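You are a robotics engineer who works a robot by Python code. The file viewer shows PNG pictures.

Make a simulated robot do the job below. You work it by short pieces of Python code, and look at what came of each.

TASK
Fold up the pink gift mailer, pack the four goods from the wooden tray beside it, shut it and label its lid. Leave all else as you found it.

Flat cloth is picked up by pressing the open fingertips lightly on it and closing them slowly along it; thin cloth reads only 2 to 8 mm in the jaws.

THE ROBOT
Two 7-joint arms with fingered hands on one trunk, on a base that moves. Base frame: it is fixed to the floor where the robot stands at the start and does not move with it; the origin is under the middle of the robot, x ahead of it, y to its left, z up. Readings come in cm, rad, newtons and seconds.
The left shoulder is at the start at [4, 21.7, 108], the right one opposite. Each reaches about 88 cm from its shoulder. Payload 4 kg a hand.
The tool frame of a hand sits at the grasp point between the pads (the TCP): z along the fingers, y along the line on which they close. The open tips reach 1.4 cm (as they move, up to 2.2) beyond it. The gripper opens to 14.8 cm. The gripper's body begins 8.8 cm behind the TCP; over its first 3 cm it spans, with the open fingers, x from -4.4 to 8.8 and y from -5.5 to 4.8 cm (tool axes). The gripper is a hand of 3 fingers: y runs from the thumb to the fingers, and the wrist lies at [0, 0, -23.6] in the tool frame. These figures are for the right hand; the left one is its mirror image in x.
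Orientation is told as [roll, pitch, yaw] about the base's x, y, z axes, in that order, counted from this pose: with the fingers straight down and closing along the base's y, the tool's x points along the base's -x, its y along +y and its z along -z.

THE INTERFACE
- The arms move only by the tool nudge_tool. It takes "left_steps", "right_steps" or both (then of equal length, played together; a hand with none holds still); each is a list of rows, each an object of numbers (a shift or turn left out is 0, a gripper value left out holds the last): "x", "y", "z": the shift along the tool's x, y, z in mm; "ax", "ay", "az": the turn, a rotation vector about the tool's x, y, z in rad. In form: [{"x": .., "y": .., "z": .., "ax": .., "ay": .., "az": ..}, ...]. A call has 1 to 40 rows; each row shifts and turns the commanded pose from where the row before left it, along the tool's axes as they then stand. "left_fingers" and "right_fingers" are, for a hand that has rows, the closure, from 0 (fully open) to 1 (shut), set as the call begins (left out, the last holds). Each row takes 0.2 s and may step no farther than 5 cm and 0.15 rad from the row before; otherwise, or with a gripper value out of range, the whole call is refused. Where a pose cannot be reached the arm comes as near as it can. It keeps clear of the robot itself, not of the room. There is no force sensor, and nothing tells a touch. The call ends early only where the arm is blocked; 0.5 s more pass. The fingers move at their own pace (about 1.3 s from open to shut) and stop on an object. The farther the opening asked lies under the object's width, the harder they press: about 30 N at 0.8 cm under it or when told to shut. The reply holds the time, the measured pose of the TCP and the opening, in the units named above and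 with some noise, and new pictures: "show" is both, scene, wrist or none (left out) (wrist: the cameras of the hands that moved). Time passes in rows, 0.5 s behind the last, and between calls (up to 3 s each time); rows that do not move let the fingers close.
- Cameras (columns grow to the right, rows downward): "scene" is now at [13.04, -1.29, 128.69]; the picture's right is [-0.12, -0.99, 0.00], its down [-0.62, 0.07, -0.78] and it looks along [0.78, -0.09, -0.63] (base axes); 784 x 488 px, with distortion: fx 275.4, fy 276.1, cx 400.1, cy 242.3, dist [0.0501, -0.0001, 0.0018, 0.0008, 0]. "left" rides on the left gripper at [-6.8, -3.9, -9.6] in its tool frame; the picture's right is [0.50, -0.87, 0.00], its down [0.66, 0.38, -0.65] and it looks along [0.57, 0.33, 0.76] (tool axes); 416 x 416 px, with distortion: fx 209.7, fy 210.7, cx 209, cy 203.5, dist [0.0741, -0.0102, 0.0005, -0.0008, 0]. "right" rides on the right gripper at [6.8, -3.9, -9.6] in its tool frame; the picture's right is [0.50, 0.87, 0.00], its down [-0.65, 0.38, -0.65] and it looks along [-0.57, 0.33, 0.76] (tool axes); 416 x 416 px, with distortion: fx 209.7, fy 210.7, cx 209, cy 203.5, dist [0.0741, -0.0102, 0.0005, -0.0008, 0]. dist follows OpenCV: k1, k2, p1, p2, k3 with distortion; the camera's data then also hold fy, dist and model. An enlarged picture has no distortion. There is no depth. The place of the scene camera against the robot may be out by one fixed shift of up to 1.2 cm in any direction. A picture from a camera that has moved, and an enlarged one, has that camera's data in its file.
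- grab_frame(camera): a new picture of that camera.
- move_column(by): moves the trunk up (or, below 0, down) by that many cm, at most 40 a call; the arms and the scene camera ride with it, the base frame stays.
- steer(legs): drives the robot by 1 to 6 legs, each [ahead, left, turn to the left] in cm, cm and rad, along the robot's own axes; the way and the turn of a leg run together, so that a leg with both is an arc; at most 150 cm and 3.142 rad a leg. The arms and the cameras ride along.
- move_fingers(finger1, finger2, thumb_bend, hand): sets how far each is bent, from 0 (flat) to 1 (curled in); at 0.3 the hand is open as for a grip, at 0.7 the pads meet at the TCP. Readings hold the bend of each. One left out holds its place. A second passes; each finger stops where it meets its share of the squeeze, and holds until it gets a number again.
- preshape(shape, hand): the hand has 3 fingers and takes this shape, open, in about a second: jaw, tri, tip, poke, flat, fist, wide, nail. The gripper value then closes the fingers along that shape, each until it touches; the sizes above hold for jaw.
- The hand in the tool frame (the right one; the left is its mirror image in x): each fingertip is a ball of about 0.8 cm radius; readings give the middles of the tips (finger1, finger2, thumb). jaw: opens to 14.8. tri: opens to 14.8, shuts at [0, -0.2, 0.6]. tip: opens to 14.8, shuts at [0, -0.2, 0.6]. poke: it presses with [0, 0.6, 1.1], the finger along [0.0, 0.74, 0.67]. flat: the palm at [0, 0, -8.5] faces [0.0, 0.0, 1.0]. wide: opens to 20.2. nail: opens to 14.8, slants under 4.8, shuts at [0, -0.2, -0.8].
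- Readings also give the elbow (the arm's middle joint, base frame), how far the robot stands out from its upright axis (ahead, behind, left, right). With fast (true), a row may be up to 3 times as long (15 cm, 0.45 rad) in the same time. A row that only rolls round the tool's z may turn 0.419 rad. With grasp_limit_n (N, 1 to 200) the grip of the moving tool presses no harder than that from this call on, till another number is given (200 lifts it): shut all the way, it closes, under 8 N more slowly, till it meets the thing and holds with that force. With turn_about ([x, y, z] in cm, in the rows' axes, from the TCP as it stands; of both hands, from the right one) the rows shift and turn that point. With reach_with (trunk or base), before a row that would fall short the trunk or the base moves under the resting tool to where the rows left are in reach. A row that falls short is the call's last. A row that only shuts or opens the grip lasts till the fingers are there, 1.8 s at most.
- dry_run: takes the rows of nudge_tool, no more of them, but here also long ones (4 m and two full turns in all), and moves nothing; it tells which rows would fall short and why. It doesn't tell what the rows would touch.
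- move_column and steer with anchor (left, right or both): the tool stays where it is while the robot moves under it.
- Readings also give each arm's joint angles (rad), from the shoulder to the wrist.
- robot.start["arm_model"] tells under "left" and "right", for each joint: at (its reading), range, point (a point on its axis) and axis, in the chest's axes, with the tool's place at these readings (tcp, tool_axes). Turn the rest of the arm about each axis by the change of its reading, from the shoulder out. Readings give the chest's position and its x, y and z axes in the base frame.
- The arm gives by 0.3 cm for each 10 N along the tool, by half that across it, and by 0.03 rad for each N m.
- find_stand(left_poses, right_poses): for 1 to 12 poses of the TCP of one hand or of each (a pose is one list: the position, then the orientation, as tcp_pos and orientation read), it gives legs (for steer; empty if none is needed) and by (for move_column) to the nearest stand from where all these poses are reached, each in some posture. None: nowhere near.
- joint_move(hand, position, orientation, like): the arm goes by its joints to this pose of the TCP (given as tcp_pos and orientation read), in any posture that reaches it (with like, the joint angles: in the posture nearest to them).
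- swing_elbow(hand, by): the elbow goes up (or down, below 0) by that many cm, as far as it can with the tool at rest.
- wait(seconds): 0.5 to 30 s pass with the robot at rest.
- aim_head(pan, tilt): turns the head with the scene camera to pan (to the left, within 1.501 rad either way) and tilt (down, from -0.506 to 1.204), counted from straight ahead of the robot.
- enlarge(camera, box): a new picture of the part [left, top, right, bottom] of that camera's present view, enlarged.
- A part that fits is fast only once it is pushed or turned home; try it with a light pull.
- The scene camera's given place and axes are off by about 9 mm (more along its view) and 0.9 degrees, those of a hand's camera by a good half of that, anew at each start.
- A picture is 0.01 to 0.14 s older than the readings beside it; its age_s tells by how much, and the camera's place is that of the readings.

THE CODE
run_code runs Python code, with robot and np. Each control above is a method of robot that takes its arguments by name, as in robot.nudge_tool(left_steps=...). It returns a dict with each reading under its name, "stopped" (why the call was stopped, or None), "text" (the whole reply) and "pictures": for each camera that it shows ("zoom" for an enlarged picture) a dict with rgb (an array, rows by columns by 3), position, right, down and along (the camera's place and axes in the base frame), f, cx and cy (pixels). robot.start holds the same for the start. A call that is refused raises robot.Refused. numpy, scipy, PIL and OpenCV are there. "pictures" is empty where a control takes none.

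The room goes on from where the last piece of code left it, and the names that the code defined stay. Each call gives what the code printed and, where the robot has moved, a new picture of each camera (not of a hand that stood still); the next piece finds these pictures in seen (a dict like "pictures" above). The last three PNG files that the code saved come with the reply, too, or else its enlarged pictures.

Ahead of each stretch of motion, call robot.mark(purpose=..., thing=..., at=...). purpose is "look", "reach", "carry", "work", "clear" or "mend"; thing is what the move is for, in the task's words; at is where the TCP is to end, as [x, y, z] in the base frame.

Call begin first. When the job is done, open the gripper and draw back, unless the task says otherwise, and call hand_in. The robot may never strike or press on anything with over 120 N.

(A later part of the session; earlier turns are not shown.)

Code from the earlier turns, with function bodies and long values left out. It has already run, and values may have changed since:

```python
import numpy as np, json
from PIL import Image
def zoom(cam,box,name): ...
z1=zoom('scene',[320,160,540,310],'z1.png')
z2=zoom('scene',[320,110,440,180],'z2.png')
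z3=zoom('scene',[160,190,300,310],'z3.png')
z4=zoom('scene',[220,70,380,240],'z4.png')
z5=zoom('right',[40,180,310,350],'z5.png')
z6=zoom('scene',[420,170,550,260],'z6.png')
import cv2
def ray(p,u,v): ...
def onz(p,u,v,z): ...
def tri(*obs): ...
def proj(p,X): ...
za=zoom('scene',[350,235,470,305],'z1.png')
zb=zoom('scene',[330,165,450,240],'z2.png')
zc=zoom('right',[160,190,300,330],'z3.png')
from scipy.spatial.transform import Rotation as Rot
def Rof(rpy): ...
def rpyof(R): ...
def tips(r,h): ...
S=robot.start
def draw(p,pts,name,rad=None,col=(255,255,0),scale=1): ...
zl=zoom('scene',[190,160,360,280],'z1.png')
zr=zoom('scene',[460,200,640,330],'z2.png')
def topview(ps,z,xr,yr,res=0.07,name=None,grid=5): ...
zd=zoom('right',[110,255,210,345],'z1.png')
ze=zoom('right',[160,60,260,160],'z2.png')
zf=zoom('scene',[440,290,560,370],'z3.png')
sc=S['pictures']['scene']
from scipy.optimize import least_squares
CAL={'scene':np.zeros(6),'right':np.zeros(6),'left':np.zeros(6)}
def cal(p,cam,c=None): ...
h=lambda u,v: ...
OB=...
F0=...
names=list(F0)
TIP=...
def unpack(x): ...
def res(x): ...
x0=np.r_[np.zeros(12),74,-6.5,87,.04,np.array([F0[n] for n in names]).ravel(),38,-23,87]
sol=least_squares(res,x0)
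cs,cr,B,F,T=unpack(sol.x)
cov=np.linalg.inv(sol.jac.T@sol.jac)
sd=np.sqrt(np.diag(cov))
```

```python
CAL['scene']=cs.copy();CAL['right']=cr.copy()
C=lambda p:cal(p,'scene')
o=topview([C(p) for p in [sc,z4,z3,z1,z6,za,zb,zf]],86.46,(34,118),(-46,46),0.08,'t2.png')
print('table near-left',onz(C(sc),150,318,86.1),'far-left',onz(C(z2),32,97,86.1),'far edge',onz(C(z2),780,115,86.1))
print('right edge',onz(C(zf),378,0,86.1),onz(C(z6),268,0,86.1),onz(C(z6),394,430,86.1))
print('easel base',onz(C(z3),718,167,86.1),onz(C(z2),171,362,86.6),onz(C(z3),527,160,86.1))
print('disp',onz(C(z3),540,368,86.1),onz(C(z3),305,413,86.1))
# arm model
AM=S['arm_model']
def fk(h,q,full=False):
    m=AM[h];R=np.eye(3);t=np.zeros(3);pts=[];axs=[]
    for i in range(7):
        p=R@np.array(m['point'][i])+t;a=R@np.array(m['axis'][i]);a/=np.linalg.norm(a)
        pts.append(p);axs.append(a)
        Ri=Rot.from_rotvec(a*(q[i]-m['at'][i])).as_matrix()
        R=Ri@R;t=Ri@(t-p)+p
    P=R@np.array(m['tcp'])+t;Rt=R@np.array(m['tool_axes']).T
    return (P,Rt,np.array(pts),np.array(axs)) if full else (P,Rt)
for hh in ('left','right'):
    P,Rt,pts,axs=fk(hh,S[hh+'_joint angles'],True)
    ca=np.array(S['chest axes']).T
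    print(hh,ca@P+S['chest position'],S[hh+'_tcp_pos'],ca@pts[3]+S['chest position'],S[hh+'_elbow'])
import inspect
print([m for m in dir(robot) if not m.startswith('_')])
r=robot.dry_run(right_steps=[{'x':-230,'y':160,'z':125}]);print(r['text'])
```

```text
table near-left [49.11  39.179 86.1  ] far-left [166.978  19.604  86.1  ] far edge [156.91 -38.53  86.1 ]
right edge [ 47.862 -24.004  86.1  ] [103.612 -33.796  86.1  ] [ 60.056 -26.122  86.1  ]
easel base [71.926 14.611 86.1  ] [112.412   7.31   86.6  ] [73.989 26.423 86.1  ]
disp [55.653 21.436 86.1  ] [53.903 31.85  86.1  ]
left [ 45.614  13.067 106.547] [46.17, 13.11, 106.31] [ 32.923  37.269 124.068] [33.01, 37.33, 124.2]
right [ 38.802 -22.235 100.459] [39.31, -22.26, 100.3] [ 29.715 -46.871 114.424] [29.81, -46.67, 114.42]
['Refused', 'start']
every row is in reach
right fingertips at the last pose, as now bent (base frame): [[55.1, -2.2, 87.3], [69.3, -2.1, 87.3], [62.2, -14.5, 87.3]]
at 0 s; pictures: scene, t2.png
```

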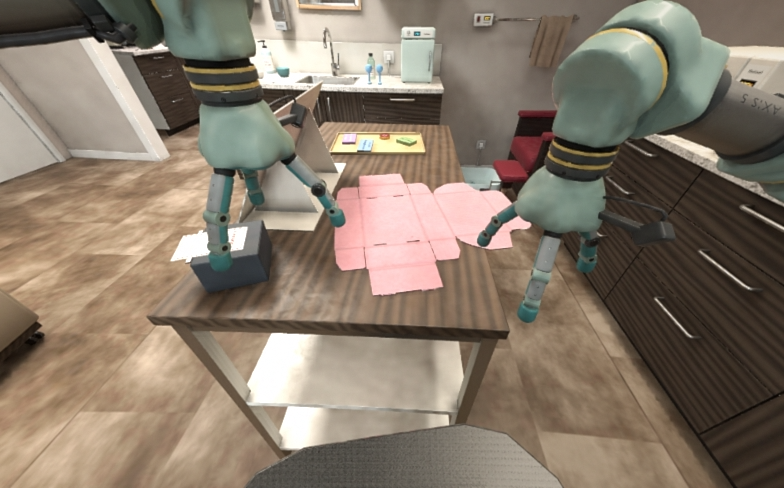

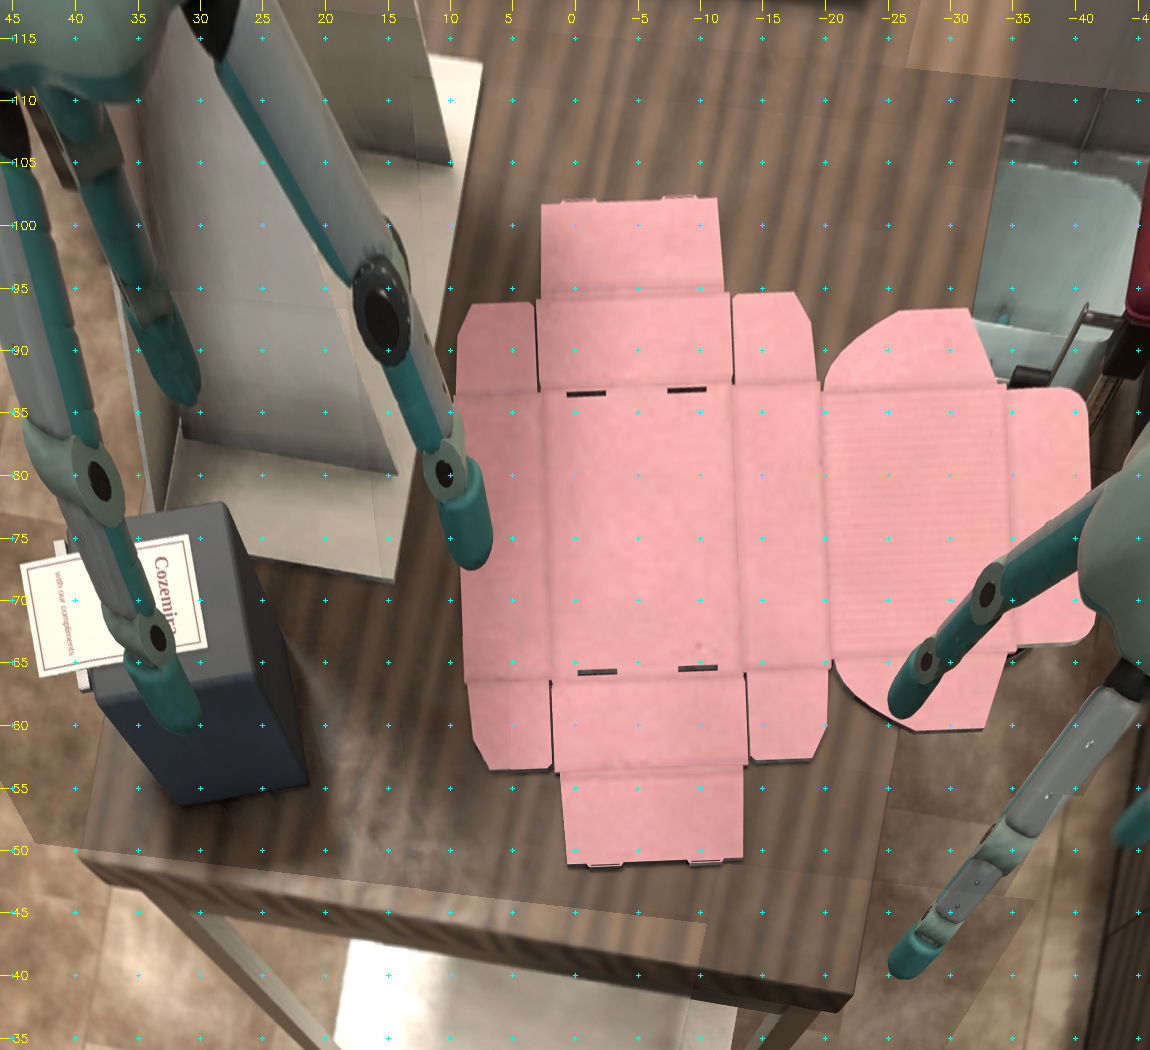

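```python
Z=np.array([0,0,1.]);D=np.pi/180
ZT=86.1;ZB=86.45
last=S
cmd={h_:(np.array(S[h_+'_tcp_pos'],float),Rof([0,0,0])) for h_ in ('left','right')}
def Rz(a): return Rot.from_rotvec([0,0,a*D]).as_matrix()
def ori(alpha,theta,spin=0):
    """wrist leans toward azimuth alpha by theta (deg); spin 0: two fingers on the low side, thumb on top; spin about tool z"""
    e=np.array([np.cos(alpha*D),np.sin(alpha*D),0]);c,s=np.cos(theta*D),np.sin(theta*D)
    z=-c*Z-s*e;y=c*e-s*Z;x=np.cross(y,z)
    return np.stack([x,y,z],1)@Rz(spin)
def ang(A,B): return np.linalg.norm(Rot.from_matrix(A.T@B).as_rotvec())
def slerp(A,B,t): return A@Rot.from_rotvec(t*Rot.from_matrix(A.T@B).as_rotvec()).as_matrix()
def dense(way,blend=0):
    P=[];R=[]
    for (p0,r0),(p1,r1) in zip(way[:-1],way[1:]):
        n=max(1,int(np.ceil(max(np.linalg.norm(np.array(p1)-p0)/.2,ang(r0,r1)/.006))))
        for t in np.arange(n)/n: P.append(np.array(p0)*(1-t)+np.array(p1)*t);R.append(slerp(r0,r1,t))
    P.append(np.array(way[-1][0],float));R.append(way[-1][1]);P=np.array(P)
    if blend:
        k=int(blend/.2);Q=P.copy()
        for i in range(len(P)):
            w=min(k,i,len(P)-1-i);Q[i]=P[i-w:i+w+1].mean(0)
        P=Q
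    return P,R
def timed(way,v=4.,w=.13,blend=0,n=None,ease=True):
    P,R=dense(way,blend)
    c=np.r_[0,np.cumsum([max(np.linalg.norm(P[i+1]-P[i])/v,ang(R[i],R[i+1])/w,1e-9) for i in range(len(P)-1)])]
    T=c[-1];a=1.5 if ease else 0
    N=max(1,int(np.ceil(T+a))) if n is None else n
    if n=='count': return max(1,int(np.ceil(T+a)))
    t=np.arange(1,N+1)/N
    if ease:
        f=min(.5,a/N);vm=1/(1-f)
        s=np.where(t<f,vm*t*t/(2*f),np.where(t>1-f,1-vm*(1-t)**2/(2*f),vm*(t-f/2)))
    else: s=t
    out=[]
    for x in s*T:
        i=min(np.searchsorted(c,x,side='right')-1,len(P)-2);u=np.clip((x-c[i])/(c[i+1]-c[i]),0,1)
        out.append((P[i]*(1-u)+P[i+1]*u,slerp(R[i],R[i+1],u)))
    return out
def rows(start,poses):
    p,R=start;o=[]
    for p1,R1 in poses:
        d=R.T@(p1-p)*10;a=Rot.from_matrix(R.T@R1).as_rotvec()
        o.append(dict(x=float(d[0]),y=float(d[1]),z=float(d[2]),ax=float(a[0]),ay=float(a[1]),az=float(a[2])));p,R=p1,R1
    return o
def plan(left=None,right=None,v=4.,w=.13,blend=0,ease=True):
    W={k:[cmd[k]]+[(np.array(p,float),R) for p,R in x] for k,x in (('left',left),('right',right)) if x}
    def cnt(way):
        return len(timed(way,v,w,blend,None,ease))
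    N=max(cnt(x) for x in W.values())
    return {k:timed(x,v,w,blend,N,ease) for k,x in W.items()}
def report(r,hs=('left','right')):
    if r.get('stopped'): print('STOPPED',r['stopped'])
    for k in hs:
        p=np.array(r[k+'_tcp_pos']);R=Rof(r[k+'_orientation'])
        print(k,'tcp',p,'err',p-cmd[k][0],'rot',np.round(Rot.from_matrix(R@cmd[k][1].T).as_rotvec(),3),'gap',r[k+'_finger_gap'],'bend',r[k+'_bend'])
        print('   tips',np.round(tips(r,k),2).tolist(),'q',r[k+'_joint angles'])
def dry(left=None,right=None):
    kw={k+'_steps':rows(cmd[k],[(np.array(p,float),R) for p,R in x]) for k,x in (('left',left),('right',right)) if x}
    print(robot.dry_run(**kw)['text'])
LOG=[]
def play(PL,lf=None,rf=None,quiet=False,**kw):
    global last
    N=len(next(iter(PL.values())))
    for i in range(0,N,40):
        a={k+'_steps':rows(cmd[k],x[i:i+40]) for k,x in PL.items()}
        if lf is not None and i==0: a['left_fingers']=lf
        if rf is not None and i==0: a['right_fingers']=rf
        r=robot.nudge_tool(**a,**kw);last=r;LOG.append(r)
        for k,x in PL.items(): cmd[k]=x[i:i+40][-1]
        if r.get('stopped'):
            print(r['text']);break
    if not quiet: report(r,PL.keys())
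    return r
def go(left=None,right=None,lf=None,rf=None,v=4.,w=.13,blend=0,ease=True,quiet=False,**kw):
    return play(plan(left,right,v,w,blend,ease),lf,rf,quiet,**kw)
def mark(purpose,thing,at): robot.mark(purpose=purpose,thing=thing,at=[float(round(x,1)) for x in at])
RL=ori(145,38)
dry(left=[([71,-5,92],RL),([72,-5,88],RL),([47,-11,88],RL)])
for sp in (0,60,105,150,-60,-105):
    Rr=ori(200,72,sp);print(sp,'cam dir',Rr@[6.8,-3.9,0])
    dry(right=[([33,-33,88],Rr),([42,-31,83],Rr),([42,-28,94],Rr),([42,-17,99],Rr)])
```

```text
every row is in reach
left fingertips at the last pose, as now bent (base frame): [[48.6, -3.6, 85.1], [40.5, -15.2, 85.1], [52.5, -14.9, 92.7]]
0 cam dir [ 3.458 -5.978  3.709]
right hand would fall short: row 1, 2, 3, 4 (row 1: joint 4 at its end (1 is at the shoulder); short by 12.6 cm and 1.553 rad; the last pose is in reach with the trunk moved by 20.0 cm; with reach_with the robot looks for a place from which the rows are in reach)
right fingertips at the last pose, as now bent (base frame): [[43.7, -23.9, 95.0], [38.8, -10.6, 95.0], [44.8, -15.9, 106.7]]
60 cam dir [ 1.174 -6.785 -3.746]
right hand would fall short: row 1, 2, 3, 4 (row 1: joint 4 at its end (1 is at the shoulder); short by 12.3 cm and 1.047 rad; the last pose is in reach with the trunk moved by 20.0 cm; with reach_with the robot looks for a place from which the rows are in reach)
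right fingertips at the last pose, as now bent (base frame): [[40.1, -17.7, 91.1], [41.2, -9.7, 102.8], [46.1, -23.1, 102.8]]
105 cam dir [-1.514 -2.687 -7.207]
right hand would fall short: row 1, 2, 3, 4 (row 1: joint 4 at its end (1 is at the shoulder); short by 11.7 cm and 0.838 rad; the last pose is in reach with the trunk moved by 20.0 cm; with reach_with the robot looks for a place from which the rows are in reach)
right fingertips at the last pose, as now bent (base frame): [[38.8, -12.0, 93.4], [44.0, -14.0, 106.4], [44.5, -24.5, 96.9]]
150 cam dir [-3.315  2.985 -6.446]
right hand would fall short: row 1, 2, 3, 4 (row 1: joint 4 at its end (1 is at the shoulder); short by 10.6 cm and 0.855 rad; the last pose is in reach with the trunk moved by 20.0 cm; with reach_with the robot looks for a place from which the rows are in reach)
right fingertips at the last pose, as now bent (base frame): [[39.6, -9.1, 98.9], [45.9, -19.9, 105.6], [41.8, -21.4, 92.1]]
-60 cam dir [2.284 0.807 7.455]
right hand would fall short: row 1, 2, 3, 4 (row 1: joint 4 at its end (1 is at the shoulder); short by 12.3 cm and 2.112 rad; the last pose is in reach with the trunk moved by 20.0 cm; with reach_with the robot looks for a place from which the rows are in reach)
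right fingertips at the last pose, as now bent (base frame): [[46.1, -23.0, 102.8], [40.1, -17.7, 91.1], [41.2, -9.7, 102.8]]
-105 cam dir [-0.276  5.781  5.287]
right hand would fall short: row 1, 2, 3, 4 (row 1: joint 4 at its end (1 is at the shoulder); short by 3.4 cm and 0.524 rad; the last pose is in reach with the trunk moved by 20.0 cm; with reach_with the robot looks for a place from which the rows are in reach)
right fingertips at the last pose, as now bent (base frame): [[45.5, -18.0, 106.4], [42.8, -22.9, 93.4], [39.1, -9.6, 96.9]]
at 0 s; pictures: scene
```

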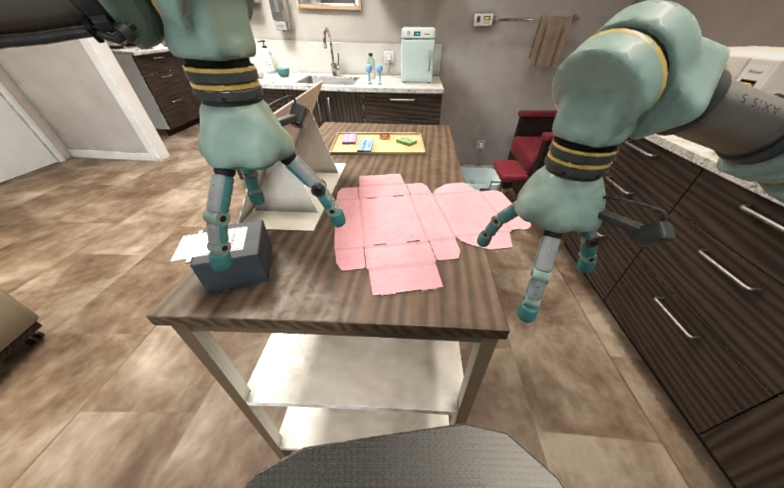

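```python
def onplane(p,u,v,n,d0):
    o,d=ray(p,u,v);n=np.array(n,float);return o+d*(d0-o@n)/(d@n)
zg=zoom('scene',[190,60,360,240],'z1.png')
zh=zoom('scene',[470,140,690,330],'z2.png')
PLt=np.array(S['left_tcp_pos']);RLt=Rof(S['left_orientation'])
for nm,uv,xx in [('mid',(560,122),44.9),('dist',(615,210),45.1),('base',(430,5),46.18),('tipend',(650,268),46.18)]:
    X=onplane(C(zl),*uv,[1,0,0],xx);print(nm,RLt.T@(X-PLt))
for nm,uv,xx in [('palm',(262,205),46.18),('camL',(390,128),52.98)]:
    X=onplane(C(z4),*uv,[1,0,0],xx);print(nm,RLt.T@(X-PLt))
```

```text
mid [ 1.294 -6.864 -5.184]
dist [ 1.09  -8.014 -1.84 ]
base [ 0.014 -3.61  -8.476]
tipend [ 0.005 -8.706  1.273]
palm [  0.013  -0.93  -10.752]
camL [ -6.777  -4.928 -11.738]
at 0 s; pictures: z1.png, z2.png
```

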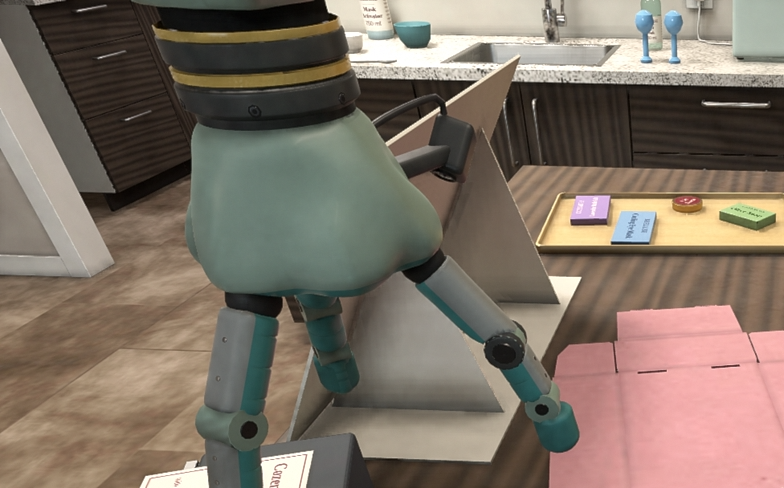

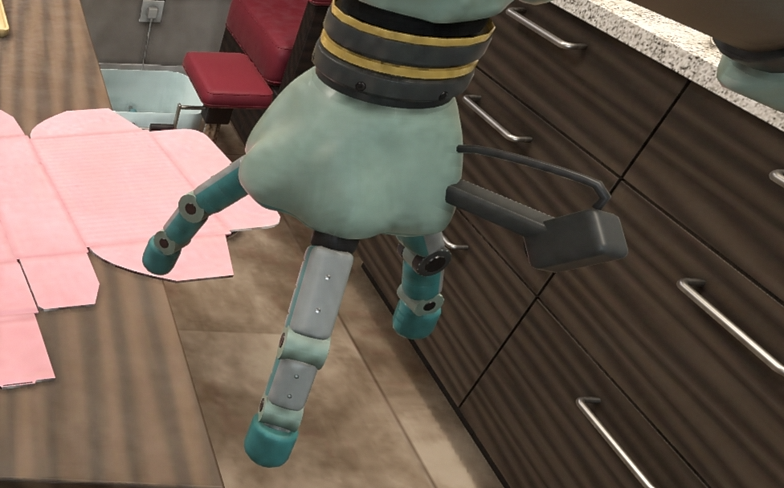

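```python
G=dict(w=7.6,l=11.55,le=11.45,H=7.2,Hf=6.95,ear=7.15,Ho=7.15,st=.75,Hi=6.9,lid=14.55,ll=10.8,tuck=6.5,dust=5.9)
def Tr(p=(0,0,0),R=np.eye(3)):
    M=np.eye(4);M[:3,:3]=R;M[:3,3]=p;return M
def RX(a): return Rot.from_rotvec([a*D,0,0]).as_matrix()
def RY(a): return Rot.from_rotvec([0,a*D,0]).as_matrix()
def hinge(M,p,yaw,a):  # new frame: x outward along the panel, y along the crease, z inside face
    return M@Tr((p[0],p[1],0),Rz(yaw))@Tr(R=RY(-a))
BOX=dict(x=75.465,y=-5.354,z=86.3,yaw=-87.77,F=0,B=0,L=0,T=0,eFL=0,eFR=0,eBL=0,eBR=0,oL=0,oR=0,iL=0,iR=0,dL=0,dR=0)
def panels(b):
    g=G;M=Tr((b['x'],b['y'],b['z']),Rz(b['yaw'])@RY(b.get('pitch',0))@RX(b.get('roll',0)));o={}
    rect=lambda x,y:[(0,-y),(x,-y),(x,y),(0,y)]
    o['base']=(M,[(-g['w'],-g['l']),(g['w'],-g['l']),(g['w'],g['l']),(-g['w'],g['l'])])
    MF=hinge(M,(-g['w'],0),180,b['F']);MB=hinge(M,(g['w'],0),0,b['B'])
    o['F']=(MF,rect(g['Hf'],g['le']));o['B']=(MB,rect(g['H'],g['le']))
    for nm,Mw,s in (('eFL',MF,-1),('eFR',MF,1),('eBL',MB,1),('eBR',MB,-1)):
        Me=hinge(Mw,(0,s*g['le']),90*s,b[nm]);e=g['ear']
        o[nm]=(Me,[(x,-s*y) for x,y in [(0,.3),(e-.4,.3),(e,.7),(e,5.3),(4.7,6.5),(0,6.75)]])
    for nm,s in (('L',1),('R',-1)):
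        Mo=hinge(M,(0,s*g['l']),90*s,b['o'+nm]);o['o'+nm]=(Mo,rect(g['Ho'],7.7))
        Ms=hinge(Mo,(g['Ho'],0),0,b['i'+nm]/2);o['s'+nm]=(Ms,rect(g['st'],7.3))
        Mi=hinge(Ms,(g['st'],0),0,b['i'+nm]/2);hi=g['Hi']
        o['i'+nm]=(Mi,[(0,-7.3),(hi,-7.03),(hi,-5.4),(hi+.35,-5.3),(hi+.35,-2.75),(hi,-2.65),(hi,2.65),(hi+.35,2.75),(hi+.35,5.3),(hi,5.4),(hi,7.03),(0,7.3)])
    ML=hinge(MB,(g['H'],0),0,b['L']);o['lid']=(ML,rect(g['lid'],g['ll']))
    t=g['tuck'];o['tuck']=(hinge(ML,(g['lid'],0),0,b['T']),[(0,-10.3),(t-1.6,-10.2),(t-.5,-9.7),(t,-8.4),(t,8.4),(t-.5,9.7),(t-1.6,10.2),(0,10.3)])
    for nm,s in (('dL',1),('dR',-1)):
        Md=hinge(ML,(0,s*g['ll']),90*s,b[nm]);d=g['dust']
        o[nm]=(Md,[(x,-s*y) for x,y in [(0,.3),(1.5,.8),(3,2.1),(4.5,4),(d,6.6),(d,11.9),(0,13.8)]])
    return o
def pp(o,nm,x,y,z=0): return (o[nm][0]@[x,y,z,1])[:3]
def poly(o,nm,z=0): return np.array([pp(o,nm,x,y,z) for x,y in o[nm][1]])
def overlay(p,b,name,scale=1,z=.15,only=None,extra=None,raw=False):
    im=cv2.resize(p['rgb'].copy(),None,fx=scale,fy=scale,interpolation=cv2.INTER_CUBIC);o=panels(b)
    for nm in (only or o):
        P=poly(o,nm,z);P=np.concatenate([np.linspace(P[i],P[(i+1)%len(P)],8) for i in range(len(P))])
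        ok=((P-p['position'])@p['along'])>1
        if not ok.all(): continue
        uv=((proj(p,P)+.5)*scale-.5)
        if np.abs(uv).max()<1e4: cv2.polylines(im,[np.round(uv*8).astype(np.int32)],True,(0,0,255),1,cv2.LINE_AA,3)
    for X in (extra if extra is not None else []):
        u,v=(proj(p,X)[0]+.5)*scale-.5;cv2.circle(im,(int(u),int(v)),max(2,int(.8*p['f']*scale/((X-p['position'])@p['along']))),(255,255,0),1)
    Image.fromarray(im).save(name)
overlay(C(z1),BOX,'z1.png',2)
FD={'right':[(.866,.5),(-.866,.5),(0,-1)],'left':[(-.866,.5),(.866,.5),(0,-1)]}
def tip_tool(h_,i,r): return np.array([FD[h_][i][0]*r,FD[h_][i][1]*r,.6])
def hand_pts(h_,P,R,rad=(8.2,8.2,8.2)):
    o=[]
    for i,r in enumerate(rad):
        d=np.array(FD[h_][i]);b=np.array([3.4,-8.9]);t=np.array([r,.6]);j=np.array([r,-1.8]);L=np.linalg.norm(j-b);u=(j-b)/L
        a=min(5.1,(5.1**2-3.5**2+L*L)/(2*L));m=b+a*u+np.sqrt(max(0,5.1**2-a*a))*np.array([u[1],-u[0]])
        for k,(A,B_,n,rr) in enumerate(((t,t,1,.85),(t-[0,.6],j,3,1.1),(j,m,5,1.1),(m,b,6,1.15))):
            for s in np.linspace(A,B_,n): o.append(('f%d%s'%(i,'tdmp'[k]),[d[0]*s[0],d[1]*s[0],s[1]],rr))
        o.append(('palm',[d[0]*2.9,d[1]*2.9,-10.5],2))
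    sx=1 if h_=='right' else -1
    o+=[('palm',[0,0,-12.5],3.9),('wrist',[0,0,-16],4),('wrist',[0,0,-20],4.3),('wrist',[0,0,-24],5),('cam',[sx*6.8,-3.9,-10.5],1.8),('cam',[sx*7.7,-4.5,-12],1.8),('cam',[sx*5,-2.9,-11.5],1)]
    return [x[0] for x in o],np.array([x[1] for x in o])@R.T+P,np.array([x[2] for x in o])
from matplotlib.path import Path as MP
def dpoly(X,M,pl):
    L=(X-M[:3,3])@M[:3,:3];pl=np.array(pl,float);ins=MP(pl).contains_points(L[:,:2]);dd=np.full(len(X),1e9)
    for a,b in zip(pl,np.roll(pl,-1,0)):
        t=np.clip((L[:,:2]-a)@(b-a)/((b-a)@(b-a)),0,1);dd=np.minimum(dd,np.linalg.norm(L[:,:2]-a-t[:,None]*(b-a),axis=1))
    dd[ins]=0;return np.hypot(dd,L[:,2])-.15
TC=np.array([38.72,-22.38,0]);TR=Rz(-9.9)
def dbox(X,c,R,lo,hi):
    L=(X-c)@R;q=np.maximum(np.array(lo)-L,L-np.array(hi));return np.linalg.norm(np.maximum(q,0),axis=1)+np.minimum(q.max(1),0)
def clear(h_,P,R,rad,b,thr=1.0,other=None):
    n,X,r=hand_pts(h_,np.array(P,float),R,rad);out={}
    ds={k:dpoly(X,*v) for k,v in panels(b).items()} if b else {}
    ds['table']=np.minimum(dbox(X,TC,TR,(0,0,82),(120,62.5,ZT)),dbox(X,TC,TR,(1.5,1.5,0),(118,61,82)))
    ds['disp']=dbox(X,np.array([55.65,21.44,0]),Rz(9.5),(0,0,ZT),(10.5,10.6,ZT+8.5))
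    if other:
        n2,X2,r2=hand_pts('left' if h_=='right' else 'right',*other);ds['hand']=(np.linalg.norm(X[:,None]-X2[None],axis=2)-r2[None]).min(1)
    for k,d in ds.items():
        d=d-r;i=d.argmin()
        if d[i]<thr: out[k]=(n[i],round(float(d[i]),2))
    return out
```

```text
Traceback (most recent call last):
  File "code11", line 56, in <module>
    from matplotlib.path import Path as MP
ModuleNotFoundError: No module named 'matplotlib'
at 0 s; pictures: z1.png
```

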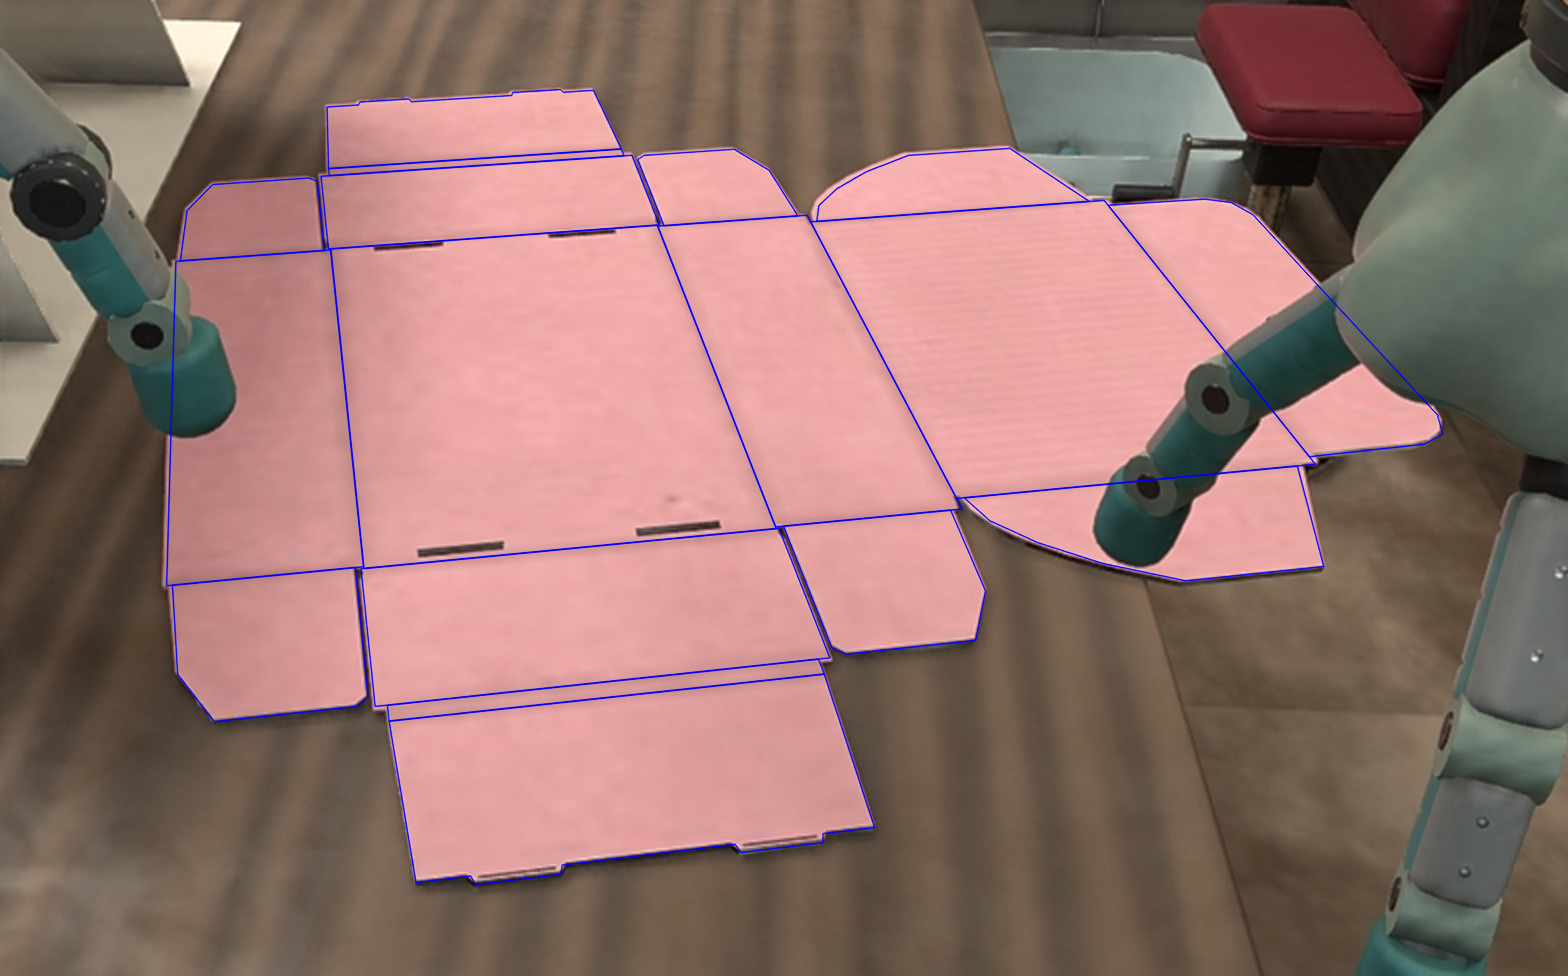

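```python
def inpoly(Q,pl):
    ins=np.zeros(len(Q),bool)
    for a,b in zip(pl,np.roll(pl,-1,0)):
        if a[1]!=b[1]: ins^=((a[1]>Q[:,1])!=(b[1]>Q[:,1]))&(Q[:,0]<(b[0]-a[0])*(Q[:,1]-a[1])/(b[1]-a[1])+a[0])
    return ins
def dpoly(X,M,pl):
    L=(X-M[:3,3])@M[:3,:3];pl=np.array(pl,float);ins=inpoly(L[:,:2],pl);dd=np.full(len(X),1e9)
    for a,b in zip(pl,np.roll(pl,-1,0)):
        t=np.clip((L[:,:2]-a)@(b-a)/((b-a)@(b-a)),0,1);dd=np.minimum(dd,np.linalg.norm(L[:,:2]-a-t[:,None]*(b-a),axis=1))
    dd[ins]=0;return np.hypot(dd,L[:,2])-.15
TC=np.array([38.72,-22.38,0]);TR=Rz(-9.9)
def dbox(X,c,R,lo,hi):
    L=(X-c)@R;q=np.maximum(np.array(lo)-L,L-np.array(hi));return np.linalg.norm(np.maximum(q,0),axis=1)+np.minimum(q.max(1),0)
def clear(h_,P,R,rad,b,thr=1.0,other=None):
    n,X,r=hand_pts(h_,np.array(P,float),R,rad);out={}
    ds={k:dpoly(X,*v) for k,v in panels(b).items()} if b else {}
    ds['table']=np.minimum(dbox(X,TC,TR,(0,0,82),(120,62.5,ZT)),dbox(X,TC,TR,(1.5,1.5,0),(118,61,82)))
    ds['disp']=dbox(X,np.array([55.65,21.44,0]),Rz(9.5),(0,0,ZT),(10.5,10.6,ZT+8.5))
    if other:
        n2,X2,r2=hand_pts('left' if h_=='right' else 'right',*other);ds['hand']=(np.linalg.norm(X[:,None]-X2[None],axis=2)-r2[None]).min(1)
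    for k,d in ds.items():
        d=d-r;i=d.argmin()
        if d[i]<thr: out[k]=(n[i],round(float(d[i]),2))
    return out
def rod(a,t):
    K=np.array([[0,-a[2],a[1]],[a[2],0,-a[0]],[-a[1],a[0],0]]);return np.eye(3)+np.sin(t)*K+(1-np.cos(t))*K@K
AMn={k:(np.array(m['point']),np.array(m['axis'])/np.linalg.norm(m['axis'],axis=1)[:,None],np.array(m['at']),np.array(m['tcp']),np.array(m['tool_axes']).T,np.array(m['range'])) for k,m in AM.items()}
def fk(h_,q):
    p0,a0,at,tcp,ta,_=AMn[h_];R=np.eye(3);t=np.zeros(3);pts=np.zeros((7,3));axs=np.zeros((7,3))
    for i in range(7):
        p=R@p0[i]+t;a=R@a0[i];pts[i]=p;axs[i]=a;Ri=rod(a,q[i]-at[i]);R=Ri@R;t=Ri@(t-p)+p
    return R@tcp+t,R@ta,pts,axs
def chest(dz=0,r=None):
    r=r or last;return np.array(r['chest position'])+[0,0,dz],np.array(r['chest axes']).T
def ik(h_,P,R,q,ch,it=60):
    c,A=ch;P=A.T@(np.array(P)-c);R=A.T@R;q=np.array(q,float);rg=AMn[h_][5];mid=rg.mean(1);hw=(rg[:,1]-rg[:,0])/2
    for k in range(it):
        p,Rt,pts,axs=fk(h_,q);e=np.r_[(P-p)/20,Rot.from_matrix(R@Rt.T).as_rotvec()]
        if np.abs(e).max()<1e-3 and k>2: break
        J=np.r_[np.cross(axs,p-pts).T/20,axs.T];x=(q-mid)/hw
        Wd=np.where(np.abs(x)>.93,.05,1.);Jw=J*Wd;Ji=(Jw.T@np.linalg.inv(Jw@J.T+2e-3*np.eye(6)))
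        dq=Ji@e+(np.eye(7)-Ji@J)@(-.15*x**7)
        q=np.clip(q+dq*min(1,.3/np.abs(dq).max()),rg[:,0]+.02,rg[:,1]-.02)
    return q,float(np.abs(e).max()*20),(A@pts.T).T+c
def track(h_,way,dz=0,q=None,ch=None,start=None,show=True):
    ch=ch or chest(dz);q=np.array(last[h_+'_joint angles'] if q is None else q)
    st=start or (cmd[h_][0]+[0,0,dz],cmd[h_][1])
    for P,R in way:
        worst=0
        for p,r_ in timed([st,(np.array(P,float),R)],4,.15,ease=False):
            q,e,pts=ik(h_,p,r_,q,ch,25);worst=max(worst,e)
        st=(np.array(P,float),R)
        if show: print(h_,np.round(P,1),'err %.2f'%worst,'q',np.round(q,2),'elbow',np.round(pts[3],0),'wrist',np.round(pts[5],0))
    return q
def at_tip(h_,X,R,i,r): return (np.array(X,float)-R@tip_tool(h_,i,r),R)
def at_pt(X,R,t): return (np.array(X,float)-R@np.array(t,float),R)
bB=dict(BOX,x=50.2,y=-11.7)
RL=ori(145,38);rl=3.5
hold=at_pt([49,-10.5,ZB+.8],RL,[0,rl/2,.6])
for dz in (10,16):
    print('dz',dz)
    track('left',[at_pt([73,-4,ZB+.8],RL,[0,rl/2,.6]),hold],dz)
    way=[]
    for a in (-15,0,30,60,90,110):
        b=dict(bB,B=max(a,0));o=panels(dict(bB,B=a))
        X=pp(o,'lid',3,-11.3,-1.3)
        R=RX(-max(a,0)*.8)@ori(190,58,0)
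        way.append(at_tip('right',X,R,2,8.2))
        if dz==10: print(a,X,clear('right',*way[-1],(8.2,)*3,b,other=(*hold,(rl,)*3)),clear('left',*hold,(rl,)*3,b))
    track('right',way,dz)
```

```text
dz 10
left [73.8 -4.6 88.8] err 0.00 q [ 1.35  0.05 -1.46  0.8  -2.17  0.97 -0.07] elbow [ 40.  20. 110.] wrist [ 62.   4. 107.]
left [ 49.8 -11.1  88.8] err 0.01 q [ 1.74  0.04 -2.14  1.89 -2.67  1.05  1.41] elbow [ 40.  21. 123.] wrist [ 38.  -3. 107.]
-15 [ 39.575 -29.243  82.404] {} {'base': ('f0t', -0.05), 'table': ('f0t', 0.3)}
0 [ 39.601 -29.926  85.   ] {'lid': ('f2d', 0.15), 'dR': ('f2m', -1.22)} {'base': ('f0t', -0.05), 'table': ('f0t', 0.3)}
30 [ 39.573 -29.21   90.274] {'lid': ('f2d', 0.15), 'dR': ('f2m', -1.23)} {'base': ('f0t', -0.05), 'table': ('f0t', 0.3)}
60 [ 39.447 -25.955  94.483] {'lid': ('f2d', 0.15), 'dR': ('f2m', -1.24)} {'base': ('f0t', -0.05), 'table': ('f0t', 0.3)}
90 [ 39.255 -21.033  96.5  ] {'lid': ('f2d', 0.16), 'dR': ('f2m', -1.21)} {'base': ('f0t', -0.05), 'table': ('f0t', 0.3)}
110 [ 39.116 -17.469  96.329] {'lid': ('f2d', 0.17), 'dR': ('f2m', -1.12)} {'base': ('f0t', -0.05), 'table': ('f0t', 0.3)}
right [ 34.8 -30.1  75.8] err 17.49 q [ 1.46 -0.38 -2.55  2.49 -2.84  2.19  2.98] elbow [ 37.  -6. 112.] wrist [12. -4. 99.]
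right [ 34.8 -30.8  78.4] err 17.84 q [ 1.5  -0.38 -2.55  2.49 -2.84  2.21  2.98] elbow [ 37.  -6. 113.] wrist [13. -4. 99.]
right [ 34.8 -32.7  84.6] err 21.25 q [ 1.69 -0.38 -2.55  2.49 -2.84  2.11  2.79] elbow [ 37.  -6. 120.] wrist [ 16.  -4. 101.]
right [ 34.7 -31.5  90.7] err 20.83 q [ 1.81 -0.38 -2.55  2.49 -2.84  2.16  2.27] elbow [ 37.  -6. 123.] wrist [ 18.  -4. 103.]
right [ 34.5 -27.6  95.3] err 17.08 q [ 1.79 -0.38 -2.55  2.49 -2.84  2.4   1.64] elbow [ 37.  -6. 123.] wrist [ 18.  -4. 102.]
right [ 34.3 -24.1  96.9] err 9.34 q [ 1.74 -0.38 -2.55  2.49 -2.84  2.6   1.23] elbow [ 37.  -6. 121.] wrist [ 17.  -4. 102.]
dz 16
left [73.8 -4.6 88.8] err 0.00 q [ 1.26 -0.01 -1.45  0.64 -2.13  0.85 -0.15] elbow [ 39.  18. 113.] wrist [ 62.   4. 107.]
left [ 49.8 -11.1  88.8] err 0.18 q [ 1.67 -0.03 -2.27  1.8  -2.77  0.96  1.56] elbow [ 40.  18. 126.] wrist [ 38.  -3. 108.]
right [ 34.8 -30.1  75.8] err 18.30 q [ 1.39 -0.38 -2.55  2.49 -2.84  2.12  2.98] elbow [ 36.  -6. 115.] wrist [ 11.  -4. 104.]
right [ 34.8 -30.8  78.4] err 18.61 q [ 1.42 -0.38 -2.55  2.49 -2.84  2.15  2.98] elbow [ 36.  -6. 116.] wrist [ 11.  -4. 104.]
right [ 34.8 -32.7  84.6] err 21.45 q [ 1.56 -0.38 -2.55  2.49 -2.84  2.08  2.75] elbow [ 37.  -6. 121.] wrist [ 14.  -4. 106.]
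right [ 34.7 -31.5  90.7] err 20.79 q [ 1.63 -0.38 -2.55  2.49 -2.84  2.17  2.24] elbow [ 37.  -6. 123.] wrist [ 15.  -4. 106.]
right [ 34.5 -27.6  95.3] err 16.93 q [ 1.62 -0.38 -2.55  2.49 -2.84  2.4   1.65] elbow [ 37.  -6. 123.] wrist [ 15.  -4. 106.]
right [ 34.3 -24.1  96.9] err 9.55 q [ 1.58 -0.38 -2.55  2.49 -2.84  2.57  1.25] elbow [ 37.  -6. 122.] wrist [ 15.  -4. 106.]
at 0 s; pictures: none, as the robot has not moved
```

```python
def dryz(dz,left=None,right=None,dx=0,dy=0):
    sh=lambda w:[(np.array(p,float)-[dx,dy,dz],R) for p,R in w] if w else None
    kw={k+'_steps':rows(cmd[k],x) for k,x in (('left',sh(left)),('right',sh(right))) if x}
    t=robot.dry_run(**kw)['text'];return ' | '.join(l for l in t.split('\n') if 'fingertips' not in l)[:260]
for dz in (10,16,22):
    print('dz',dz,dryz(dz,left=[at_pt([73,-4,ZB+.8],RL,[0,rl/2,.6]),hold]))
    for al,th,k in ((190,58,.8),(215,50,.6),(225,45,.5)):
        way=[]
        for a in (-15,0,30,60,90,110):
            o=panels(dict(bB,B=a));X=pp(o,'lid',3,-11.3,-2)
            way.append(at_tip('right',X,RX(-max(a,0)*k)@ori(al,th,0),2,8.2))
        print('  ',al,th,dryz(dz,right=way))
```

```text
dz 10 every row is in reach
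   190 58 right hand would fall short: row 1, 2, 3, 4, 5, 6 (row 1: joint 4 at its end (1 is at the shoulder); short by 25.2 cm and 1.344 rad; no clear posture reaches the last pose from here; it does with the base -10.0 cm ahead and 0.0 to the left; it does with the to
   215 50 right hand would fall short: row 1, 2, 3, 4, 5, 6 (row 1: joint 4 at its end (1 is at the shoulder); short by 24.9 cm and 1.571 rad; the last pose is in reach with the trunk moved by 20.0 cm; with reach_with the robot looks for a place from which the rows are 
   225 45 right hand would fall short: row 1, 2, 3, 4, 5, 6 (row 1: joint 4 at its end (1 is at the shoulder); short by 23.8 cm and 1.606 rad; the last pose is in reach with the trunk moved by 20.0 cm; with reach_with the robot looks for a place from which the rows are 
dz 16 every row is in reach
   190 58 right hand would fall short: row 1, 2, 3, 4, 5, 6 (row 1: joint 4 at its end (1 is at the shoulder); short by 29.3 cm and 1.361 rad; no clear posture reaches the last pose from here; it does with the base -7.1 cm ahead and 7.1 to the left; it does with the too
   215 50 right hand would fall short: row 1, 2, 3, 4, 5, 6 (row 1: joint 4 at its end (1 is at the shoulder); short by 29.2 cm and 1.588 rad; the last pose is in reach with the trunk moved by 10.0 cm; with reach_with the robot looks for a place from which the rows are 
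   225 45 right hand would fall short: row 1, 2, 4, 5, 6 (row 1: joint 4 at its end (1 is at the shoulder); short by 27.8 cm and 1.623 rad; the last pose is in reach with the trunk moved by 15.0 cm; with reach_with the robot looks for a place from which the rows are in 
dz 22 left hand would fall short: row 2 (row 2: joint 5 at its end (1 is at the shoulder); short by 2.3 cm and 0.0 rad; another posture of the arm reaches the last pose; with reach_with the robot looks for a place from which the rows are in reach)
   190 58 right hand would fall short: row 1, 2, 3, 4, 5, 6 (row 1: joint 4 at its end (1 is at the shoulder); short by 33.4 cm and 1.361 rad; no clear posture reaches the last pose from here; it does with the base 0.0 cm ahead and 10.0 to the left; it does with the too
   215 50 right hand would fall short: row 1, 2, 3, 4, 5, 6 (row 1: joint 4 at its end (1 is at the shoulder); short by 33.4 cm and 1.588 rad; the last pose is in reach with the trunk moved by 5.0 cm; with reach_with the robot looks for a place from which the rows are i
   225 45 right hand would fall short: row 1, 4, 5, 6 (row 1: joint 4 at its end (1 is at the shoulder); short by 31.7 cm and 1.623 rad; the last pose is in reach with the trunk moved by 10.0 cm; with reach_with the robot looks for a place from which the rows are in rea
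at 0 s; pictures: scene
```

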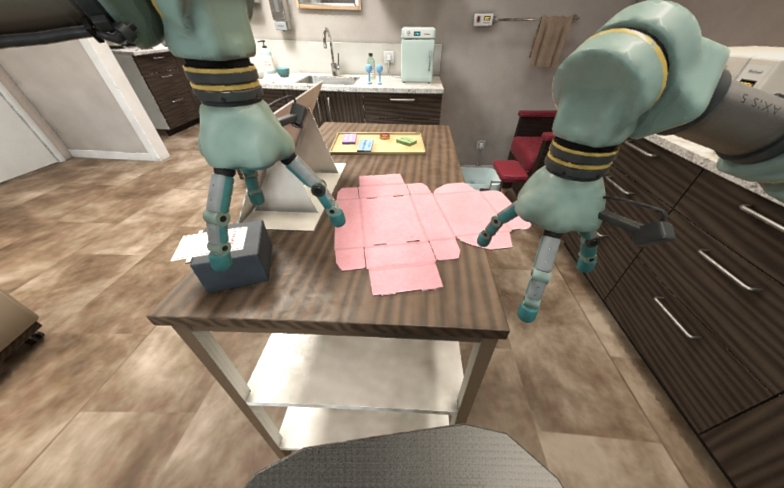

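```python
def sub1(a,p,q):
    p=p-a*(a@p);q=q-a*(a@q);return np.arctan2(a@np.cross(p,q),p@q)
def sub2(a1,a2,p,q):
    c=a1@a2;al=(c*(a2@p)-a1@q)/(c*c-1);be=(c*(a1@q)-a2@p)/(c*c-1);x=np.cross(a1,a2)
    g=(p@p-al*al-be*be-2*al*be*c)/(x@x)
    if g<0: return []
    return [(sub1(a1,z,q),sub1(a2,p,z)) for z in (al*a1+be*a2+s*np.sqrt(g)*x for s in (1,-1))]
def dec3(a1,a2,a3,R):
    o=[]
    for t1,t2 in sub2(a1,a2,a3,R@a3):
        v=np.cross(a3,a2);o.append((t1,t2,sub1(a3,v,(rod(a1,t1)@rod(a2,t2)).T@R@v)))
    return o
wrap=lambda x:(np.array(x)+np.pi)%(2*np.pi)-np.pi
def iks(h_,P,R,ch,step=10):
    p0,a0,at,tcp,ta,rg=AMn[h_];c,A=ch;P=A.T@(np.array(P,float)-c);R=A.T@R;Rt=R@ta.T
    Sh=p0[1];W0=p0[5];W=P+Rt@(W0-tcp);d=np.linalg.norm(W-Sh)
    q4s=np.linspace(rg[3,0],rg[3,1],40);ds=np.array([np.linalg.norm(rod(a0[3],q-at[3])@(W0-p0[3])+p0[3]-Sh) for q in q4s])
    k=ds.argmax()
    if d>ds[k] or d<ds[-1]: return d,[]
    q4=np.interp(-d,-ds[k:],q4s[k:]);R4=rod(a0[3],q4-at[3]);W1=R4@(W0-p0[3])+p0[3]
    n=(W-Sh)/d;m=(W1-Sh)/np.linalg.norm(W1-Sh);e=p0[3]-Sh;e=e-m*(m@e);e/=np.linalg.norm(e)
    dn=-Z-n*(n@-Z);dn/=np.linalg.norm(dn);out=np.cross(n,dn)*(1 if h_=='left' else -1);res=[]
    for ps in range(-60,181,step):
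        e2=np.cos(ps*D)*dn+np.sin(ps*D)*out;Rs=np.stack([n,e2,np.cross(n,e2)],1)@np.stack([m,e,np.cross(m,e)],1).T
        for s in dec3(a0[0],a0[1],a0[2],Rs):
            for w in dec3(a0[4],a0[5],a0[6],(Rs@R4).T@Rt):
                q=wrap(np.r_[s,q4-at[3],w]+at);mg=np.minimum(q-rg[:,0],rg[:,1]-q).min()
                if mg>0: res.append((ps,q,mg,A@(Sh+Rs@(p0[3]-Sh))+c))
    return d,res
def reach(h_,P,R,dz=0,ch=None,sgn=1):
    d,res=iks(h_,P,R,ch or chest(dz));res=[x for x in res if x[1][5]*sgn>0]
    if not res: return 'd=%.0f none'%d
    b=max(res,key=lambda x:x[2]);return 'd=%.0f sw %s best %d mg %.2f q %s'%(d,[x[0] for x in res][::max(1,len(res)-1)],b[0],b[2],np.round(b[1],2).tolist())
for k in ('left','right'):
    d,res=iks(k,*cmd[k],chest());print(k,[(x[0],np.round(x[1],2).tolist()) for x in res if abs(x[1][0]-S[k+'_joint angles'][0])<.12 and x[1][5]>0])
for cx,cy in ((50.2,-11.7),(62,-13.5)):
  for dz in (8,16):
    for al,th,k in ((190,58,.8),(215,50,.6)):
        print(cx,dz,al,th)
        for a in (-15,45,110):
            o=panels(dict(BOX,x=cx,y=cy,B=a));X=pp(o,'lid',3,-11.3,-2)
            print('   ',a,reach('right',*at_tip('right',X,RX(-max(a,0)*k)@ori(al,th,0),2,8.2),dz))
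```

```text
left [(90, [1.98, 0.51, -1.47, 1.66, -2.03, 2.32, -1.21]), (100, [2.11, 0.51, -1.66, 1.66, -1.81, 2.11, -1.14])]
right [(80, [1.81, 0.84, -1.32, 2.07, -2.1, 2.37, 1.98])]
50.2 8 190 58
    -15 d=33 sw [-10, 150] best 100 mg 0.21 q [-0.51, 1.0, -0.4, 2.3, 2.49, 0.79, 1.03]
    45 d=21 none
    110 d=21 none
50.2 8 215 50
    -15 d=36 sw [-10, 140] best 40 mg 0.35 q [-0.38, 0.37, 0.51, 2.16, -2.46, 1.54, -1.23]
    45 d=24 none
    110 d=17 none
50.2 16 190 58
    -15 d=40 sw [-10, 160] best 100 mg 0.49 q [-0.41, 0.9, -0.55, 2.03, 2.27, 0.63, 1.29]
    45 d=28 sw [30, 140] best 30 mg 0.03 q [-0.53, 0.17, 0.18, 2.48, 2.82, 1.13, -0.76]
    110 d=27 sw [-50, 30] best -50 mg 0.00 q [-0.58, -0.4, -0.15, 2.51, 1.95, 0.69, -1.27]
50.2 16 215 50
    -15 d=42 sw [-30, 150] best 60 mg 0.59 q [-0.47, 0.53, 0.23, 1.92, -2.2, 1.0, -1.14]
    45 d=28 sw [-10, 0] best -10 mg 0.04 q [0.07, -0.13, 0.85, 2.48, 2.53, 2.64, -2.45]
    110 d=20 none
62 8 190 58
    -15 d=39 sw [10, 140] best 120 mg 0.45 q [0.92, 1.18, -1.87, 2.06, 2.36, 0.96, 1.66]
    45 d=30 sw [-30, 120] best -20 mg 0.10 q [0.17, -0.23, 0.58, 2.42, 2.71, 1.78, -1.72]
    110 d=28 sw [-20, 50] best -20 mg 0.04 q [0.01, -0.3, -0.12, 2.47, 1.97, 1.28, -1.78]
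62 8 215 50
    -15 d=44 sw [-40, 130] best 70 mg 0.66 q [-0.1, 0.92, -0.12, 1.86, -2.13, 0.86, -0.7]
    45 d=34 sw [0, 160] best 90 mg 0.19 q [0.61, 1.36, -0.85, 2.26, -2.67, 1.18, -0.1]
    110 d=28 sw [-20, 140] best -20 mg 0.04 q [0.5, -0.36, 0.06, 2.47, 1.32, 2.53, -2.78]
62 16 190 58
    -15 d=45 sw [-20, 150] best 120 mg 0.68 q [0.68, 1.05, -1.73, 1.8, 2.19, 0.89, 1.82]
    45 d=35 sw [20, 130] best 70 mg 0.29 q [-0.02, 0.88, -0.52, 2.23, 2.55, 1.37, 0.08]
    110 d=33 sw [-30, 60] best -10 mg 0.22 q [-0.13, -0.1, -0.21, 2.29, 1.85, 1.17, -1.31]
62 16 215 50
    -15 d=49 sw [-60, 140] best 80 mg 0.89 q [-0.01, 0.92, -0.41, 1.63, -1.89, 0.56, -0.82]
    45 d=37 sw [-50, 170] best -20 mg 0.30 q [0.34, -0.1, 0.75, 2.14, 2.46, 2.41, -2.34]
    110 d=30 sw [-20, 100] best -10 mg 0.12 q [0.25, -0.18, -0.06, 2.4, 1.68, 2.28, -2.25]
at 0 s; pictures: none, as the robot has not moved
```

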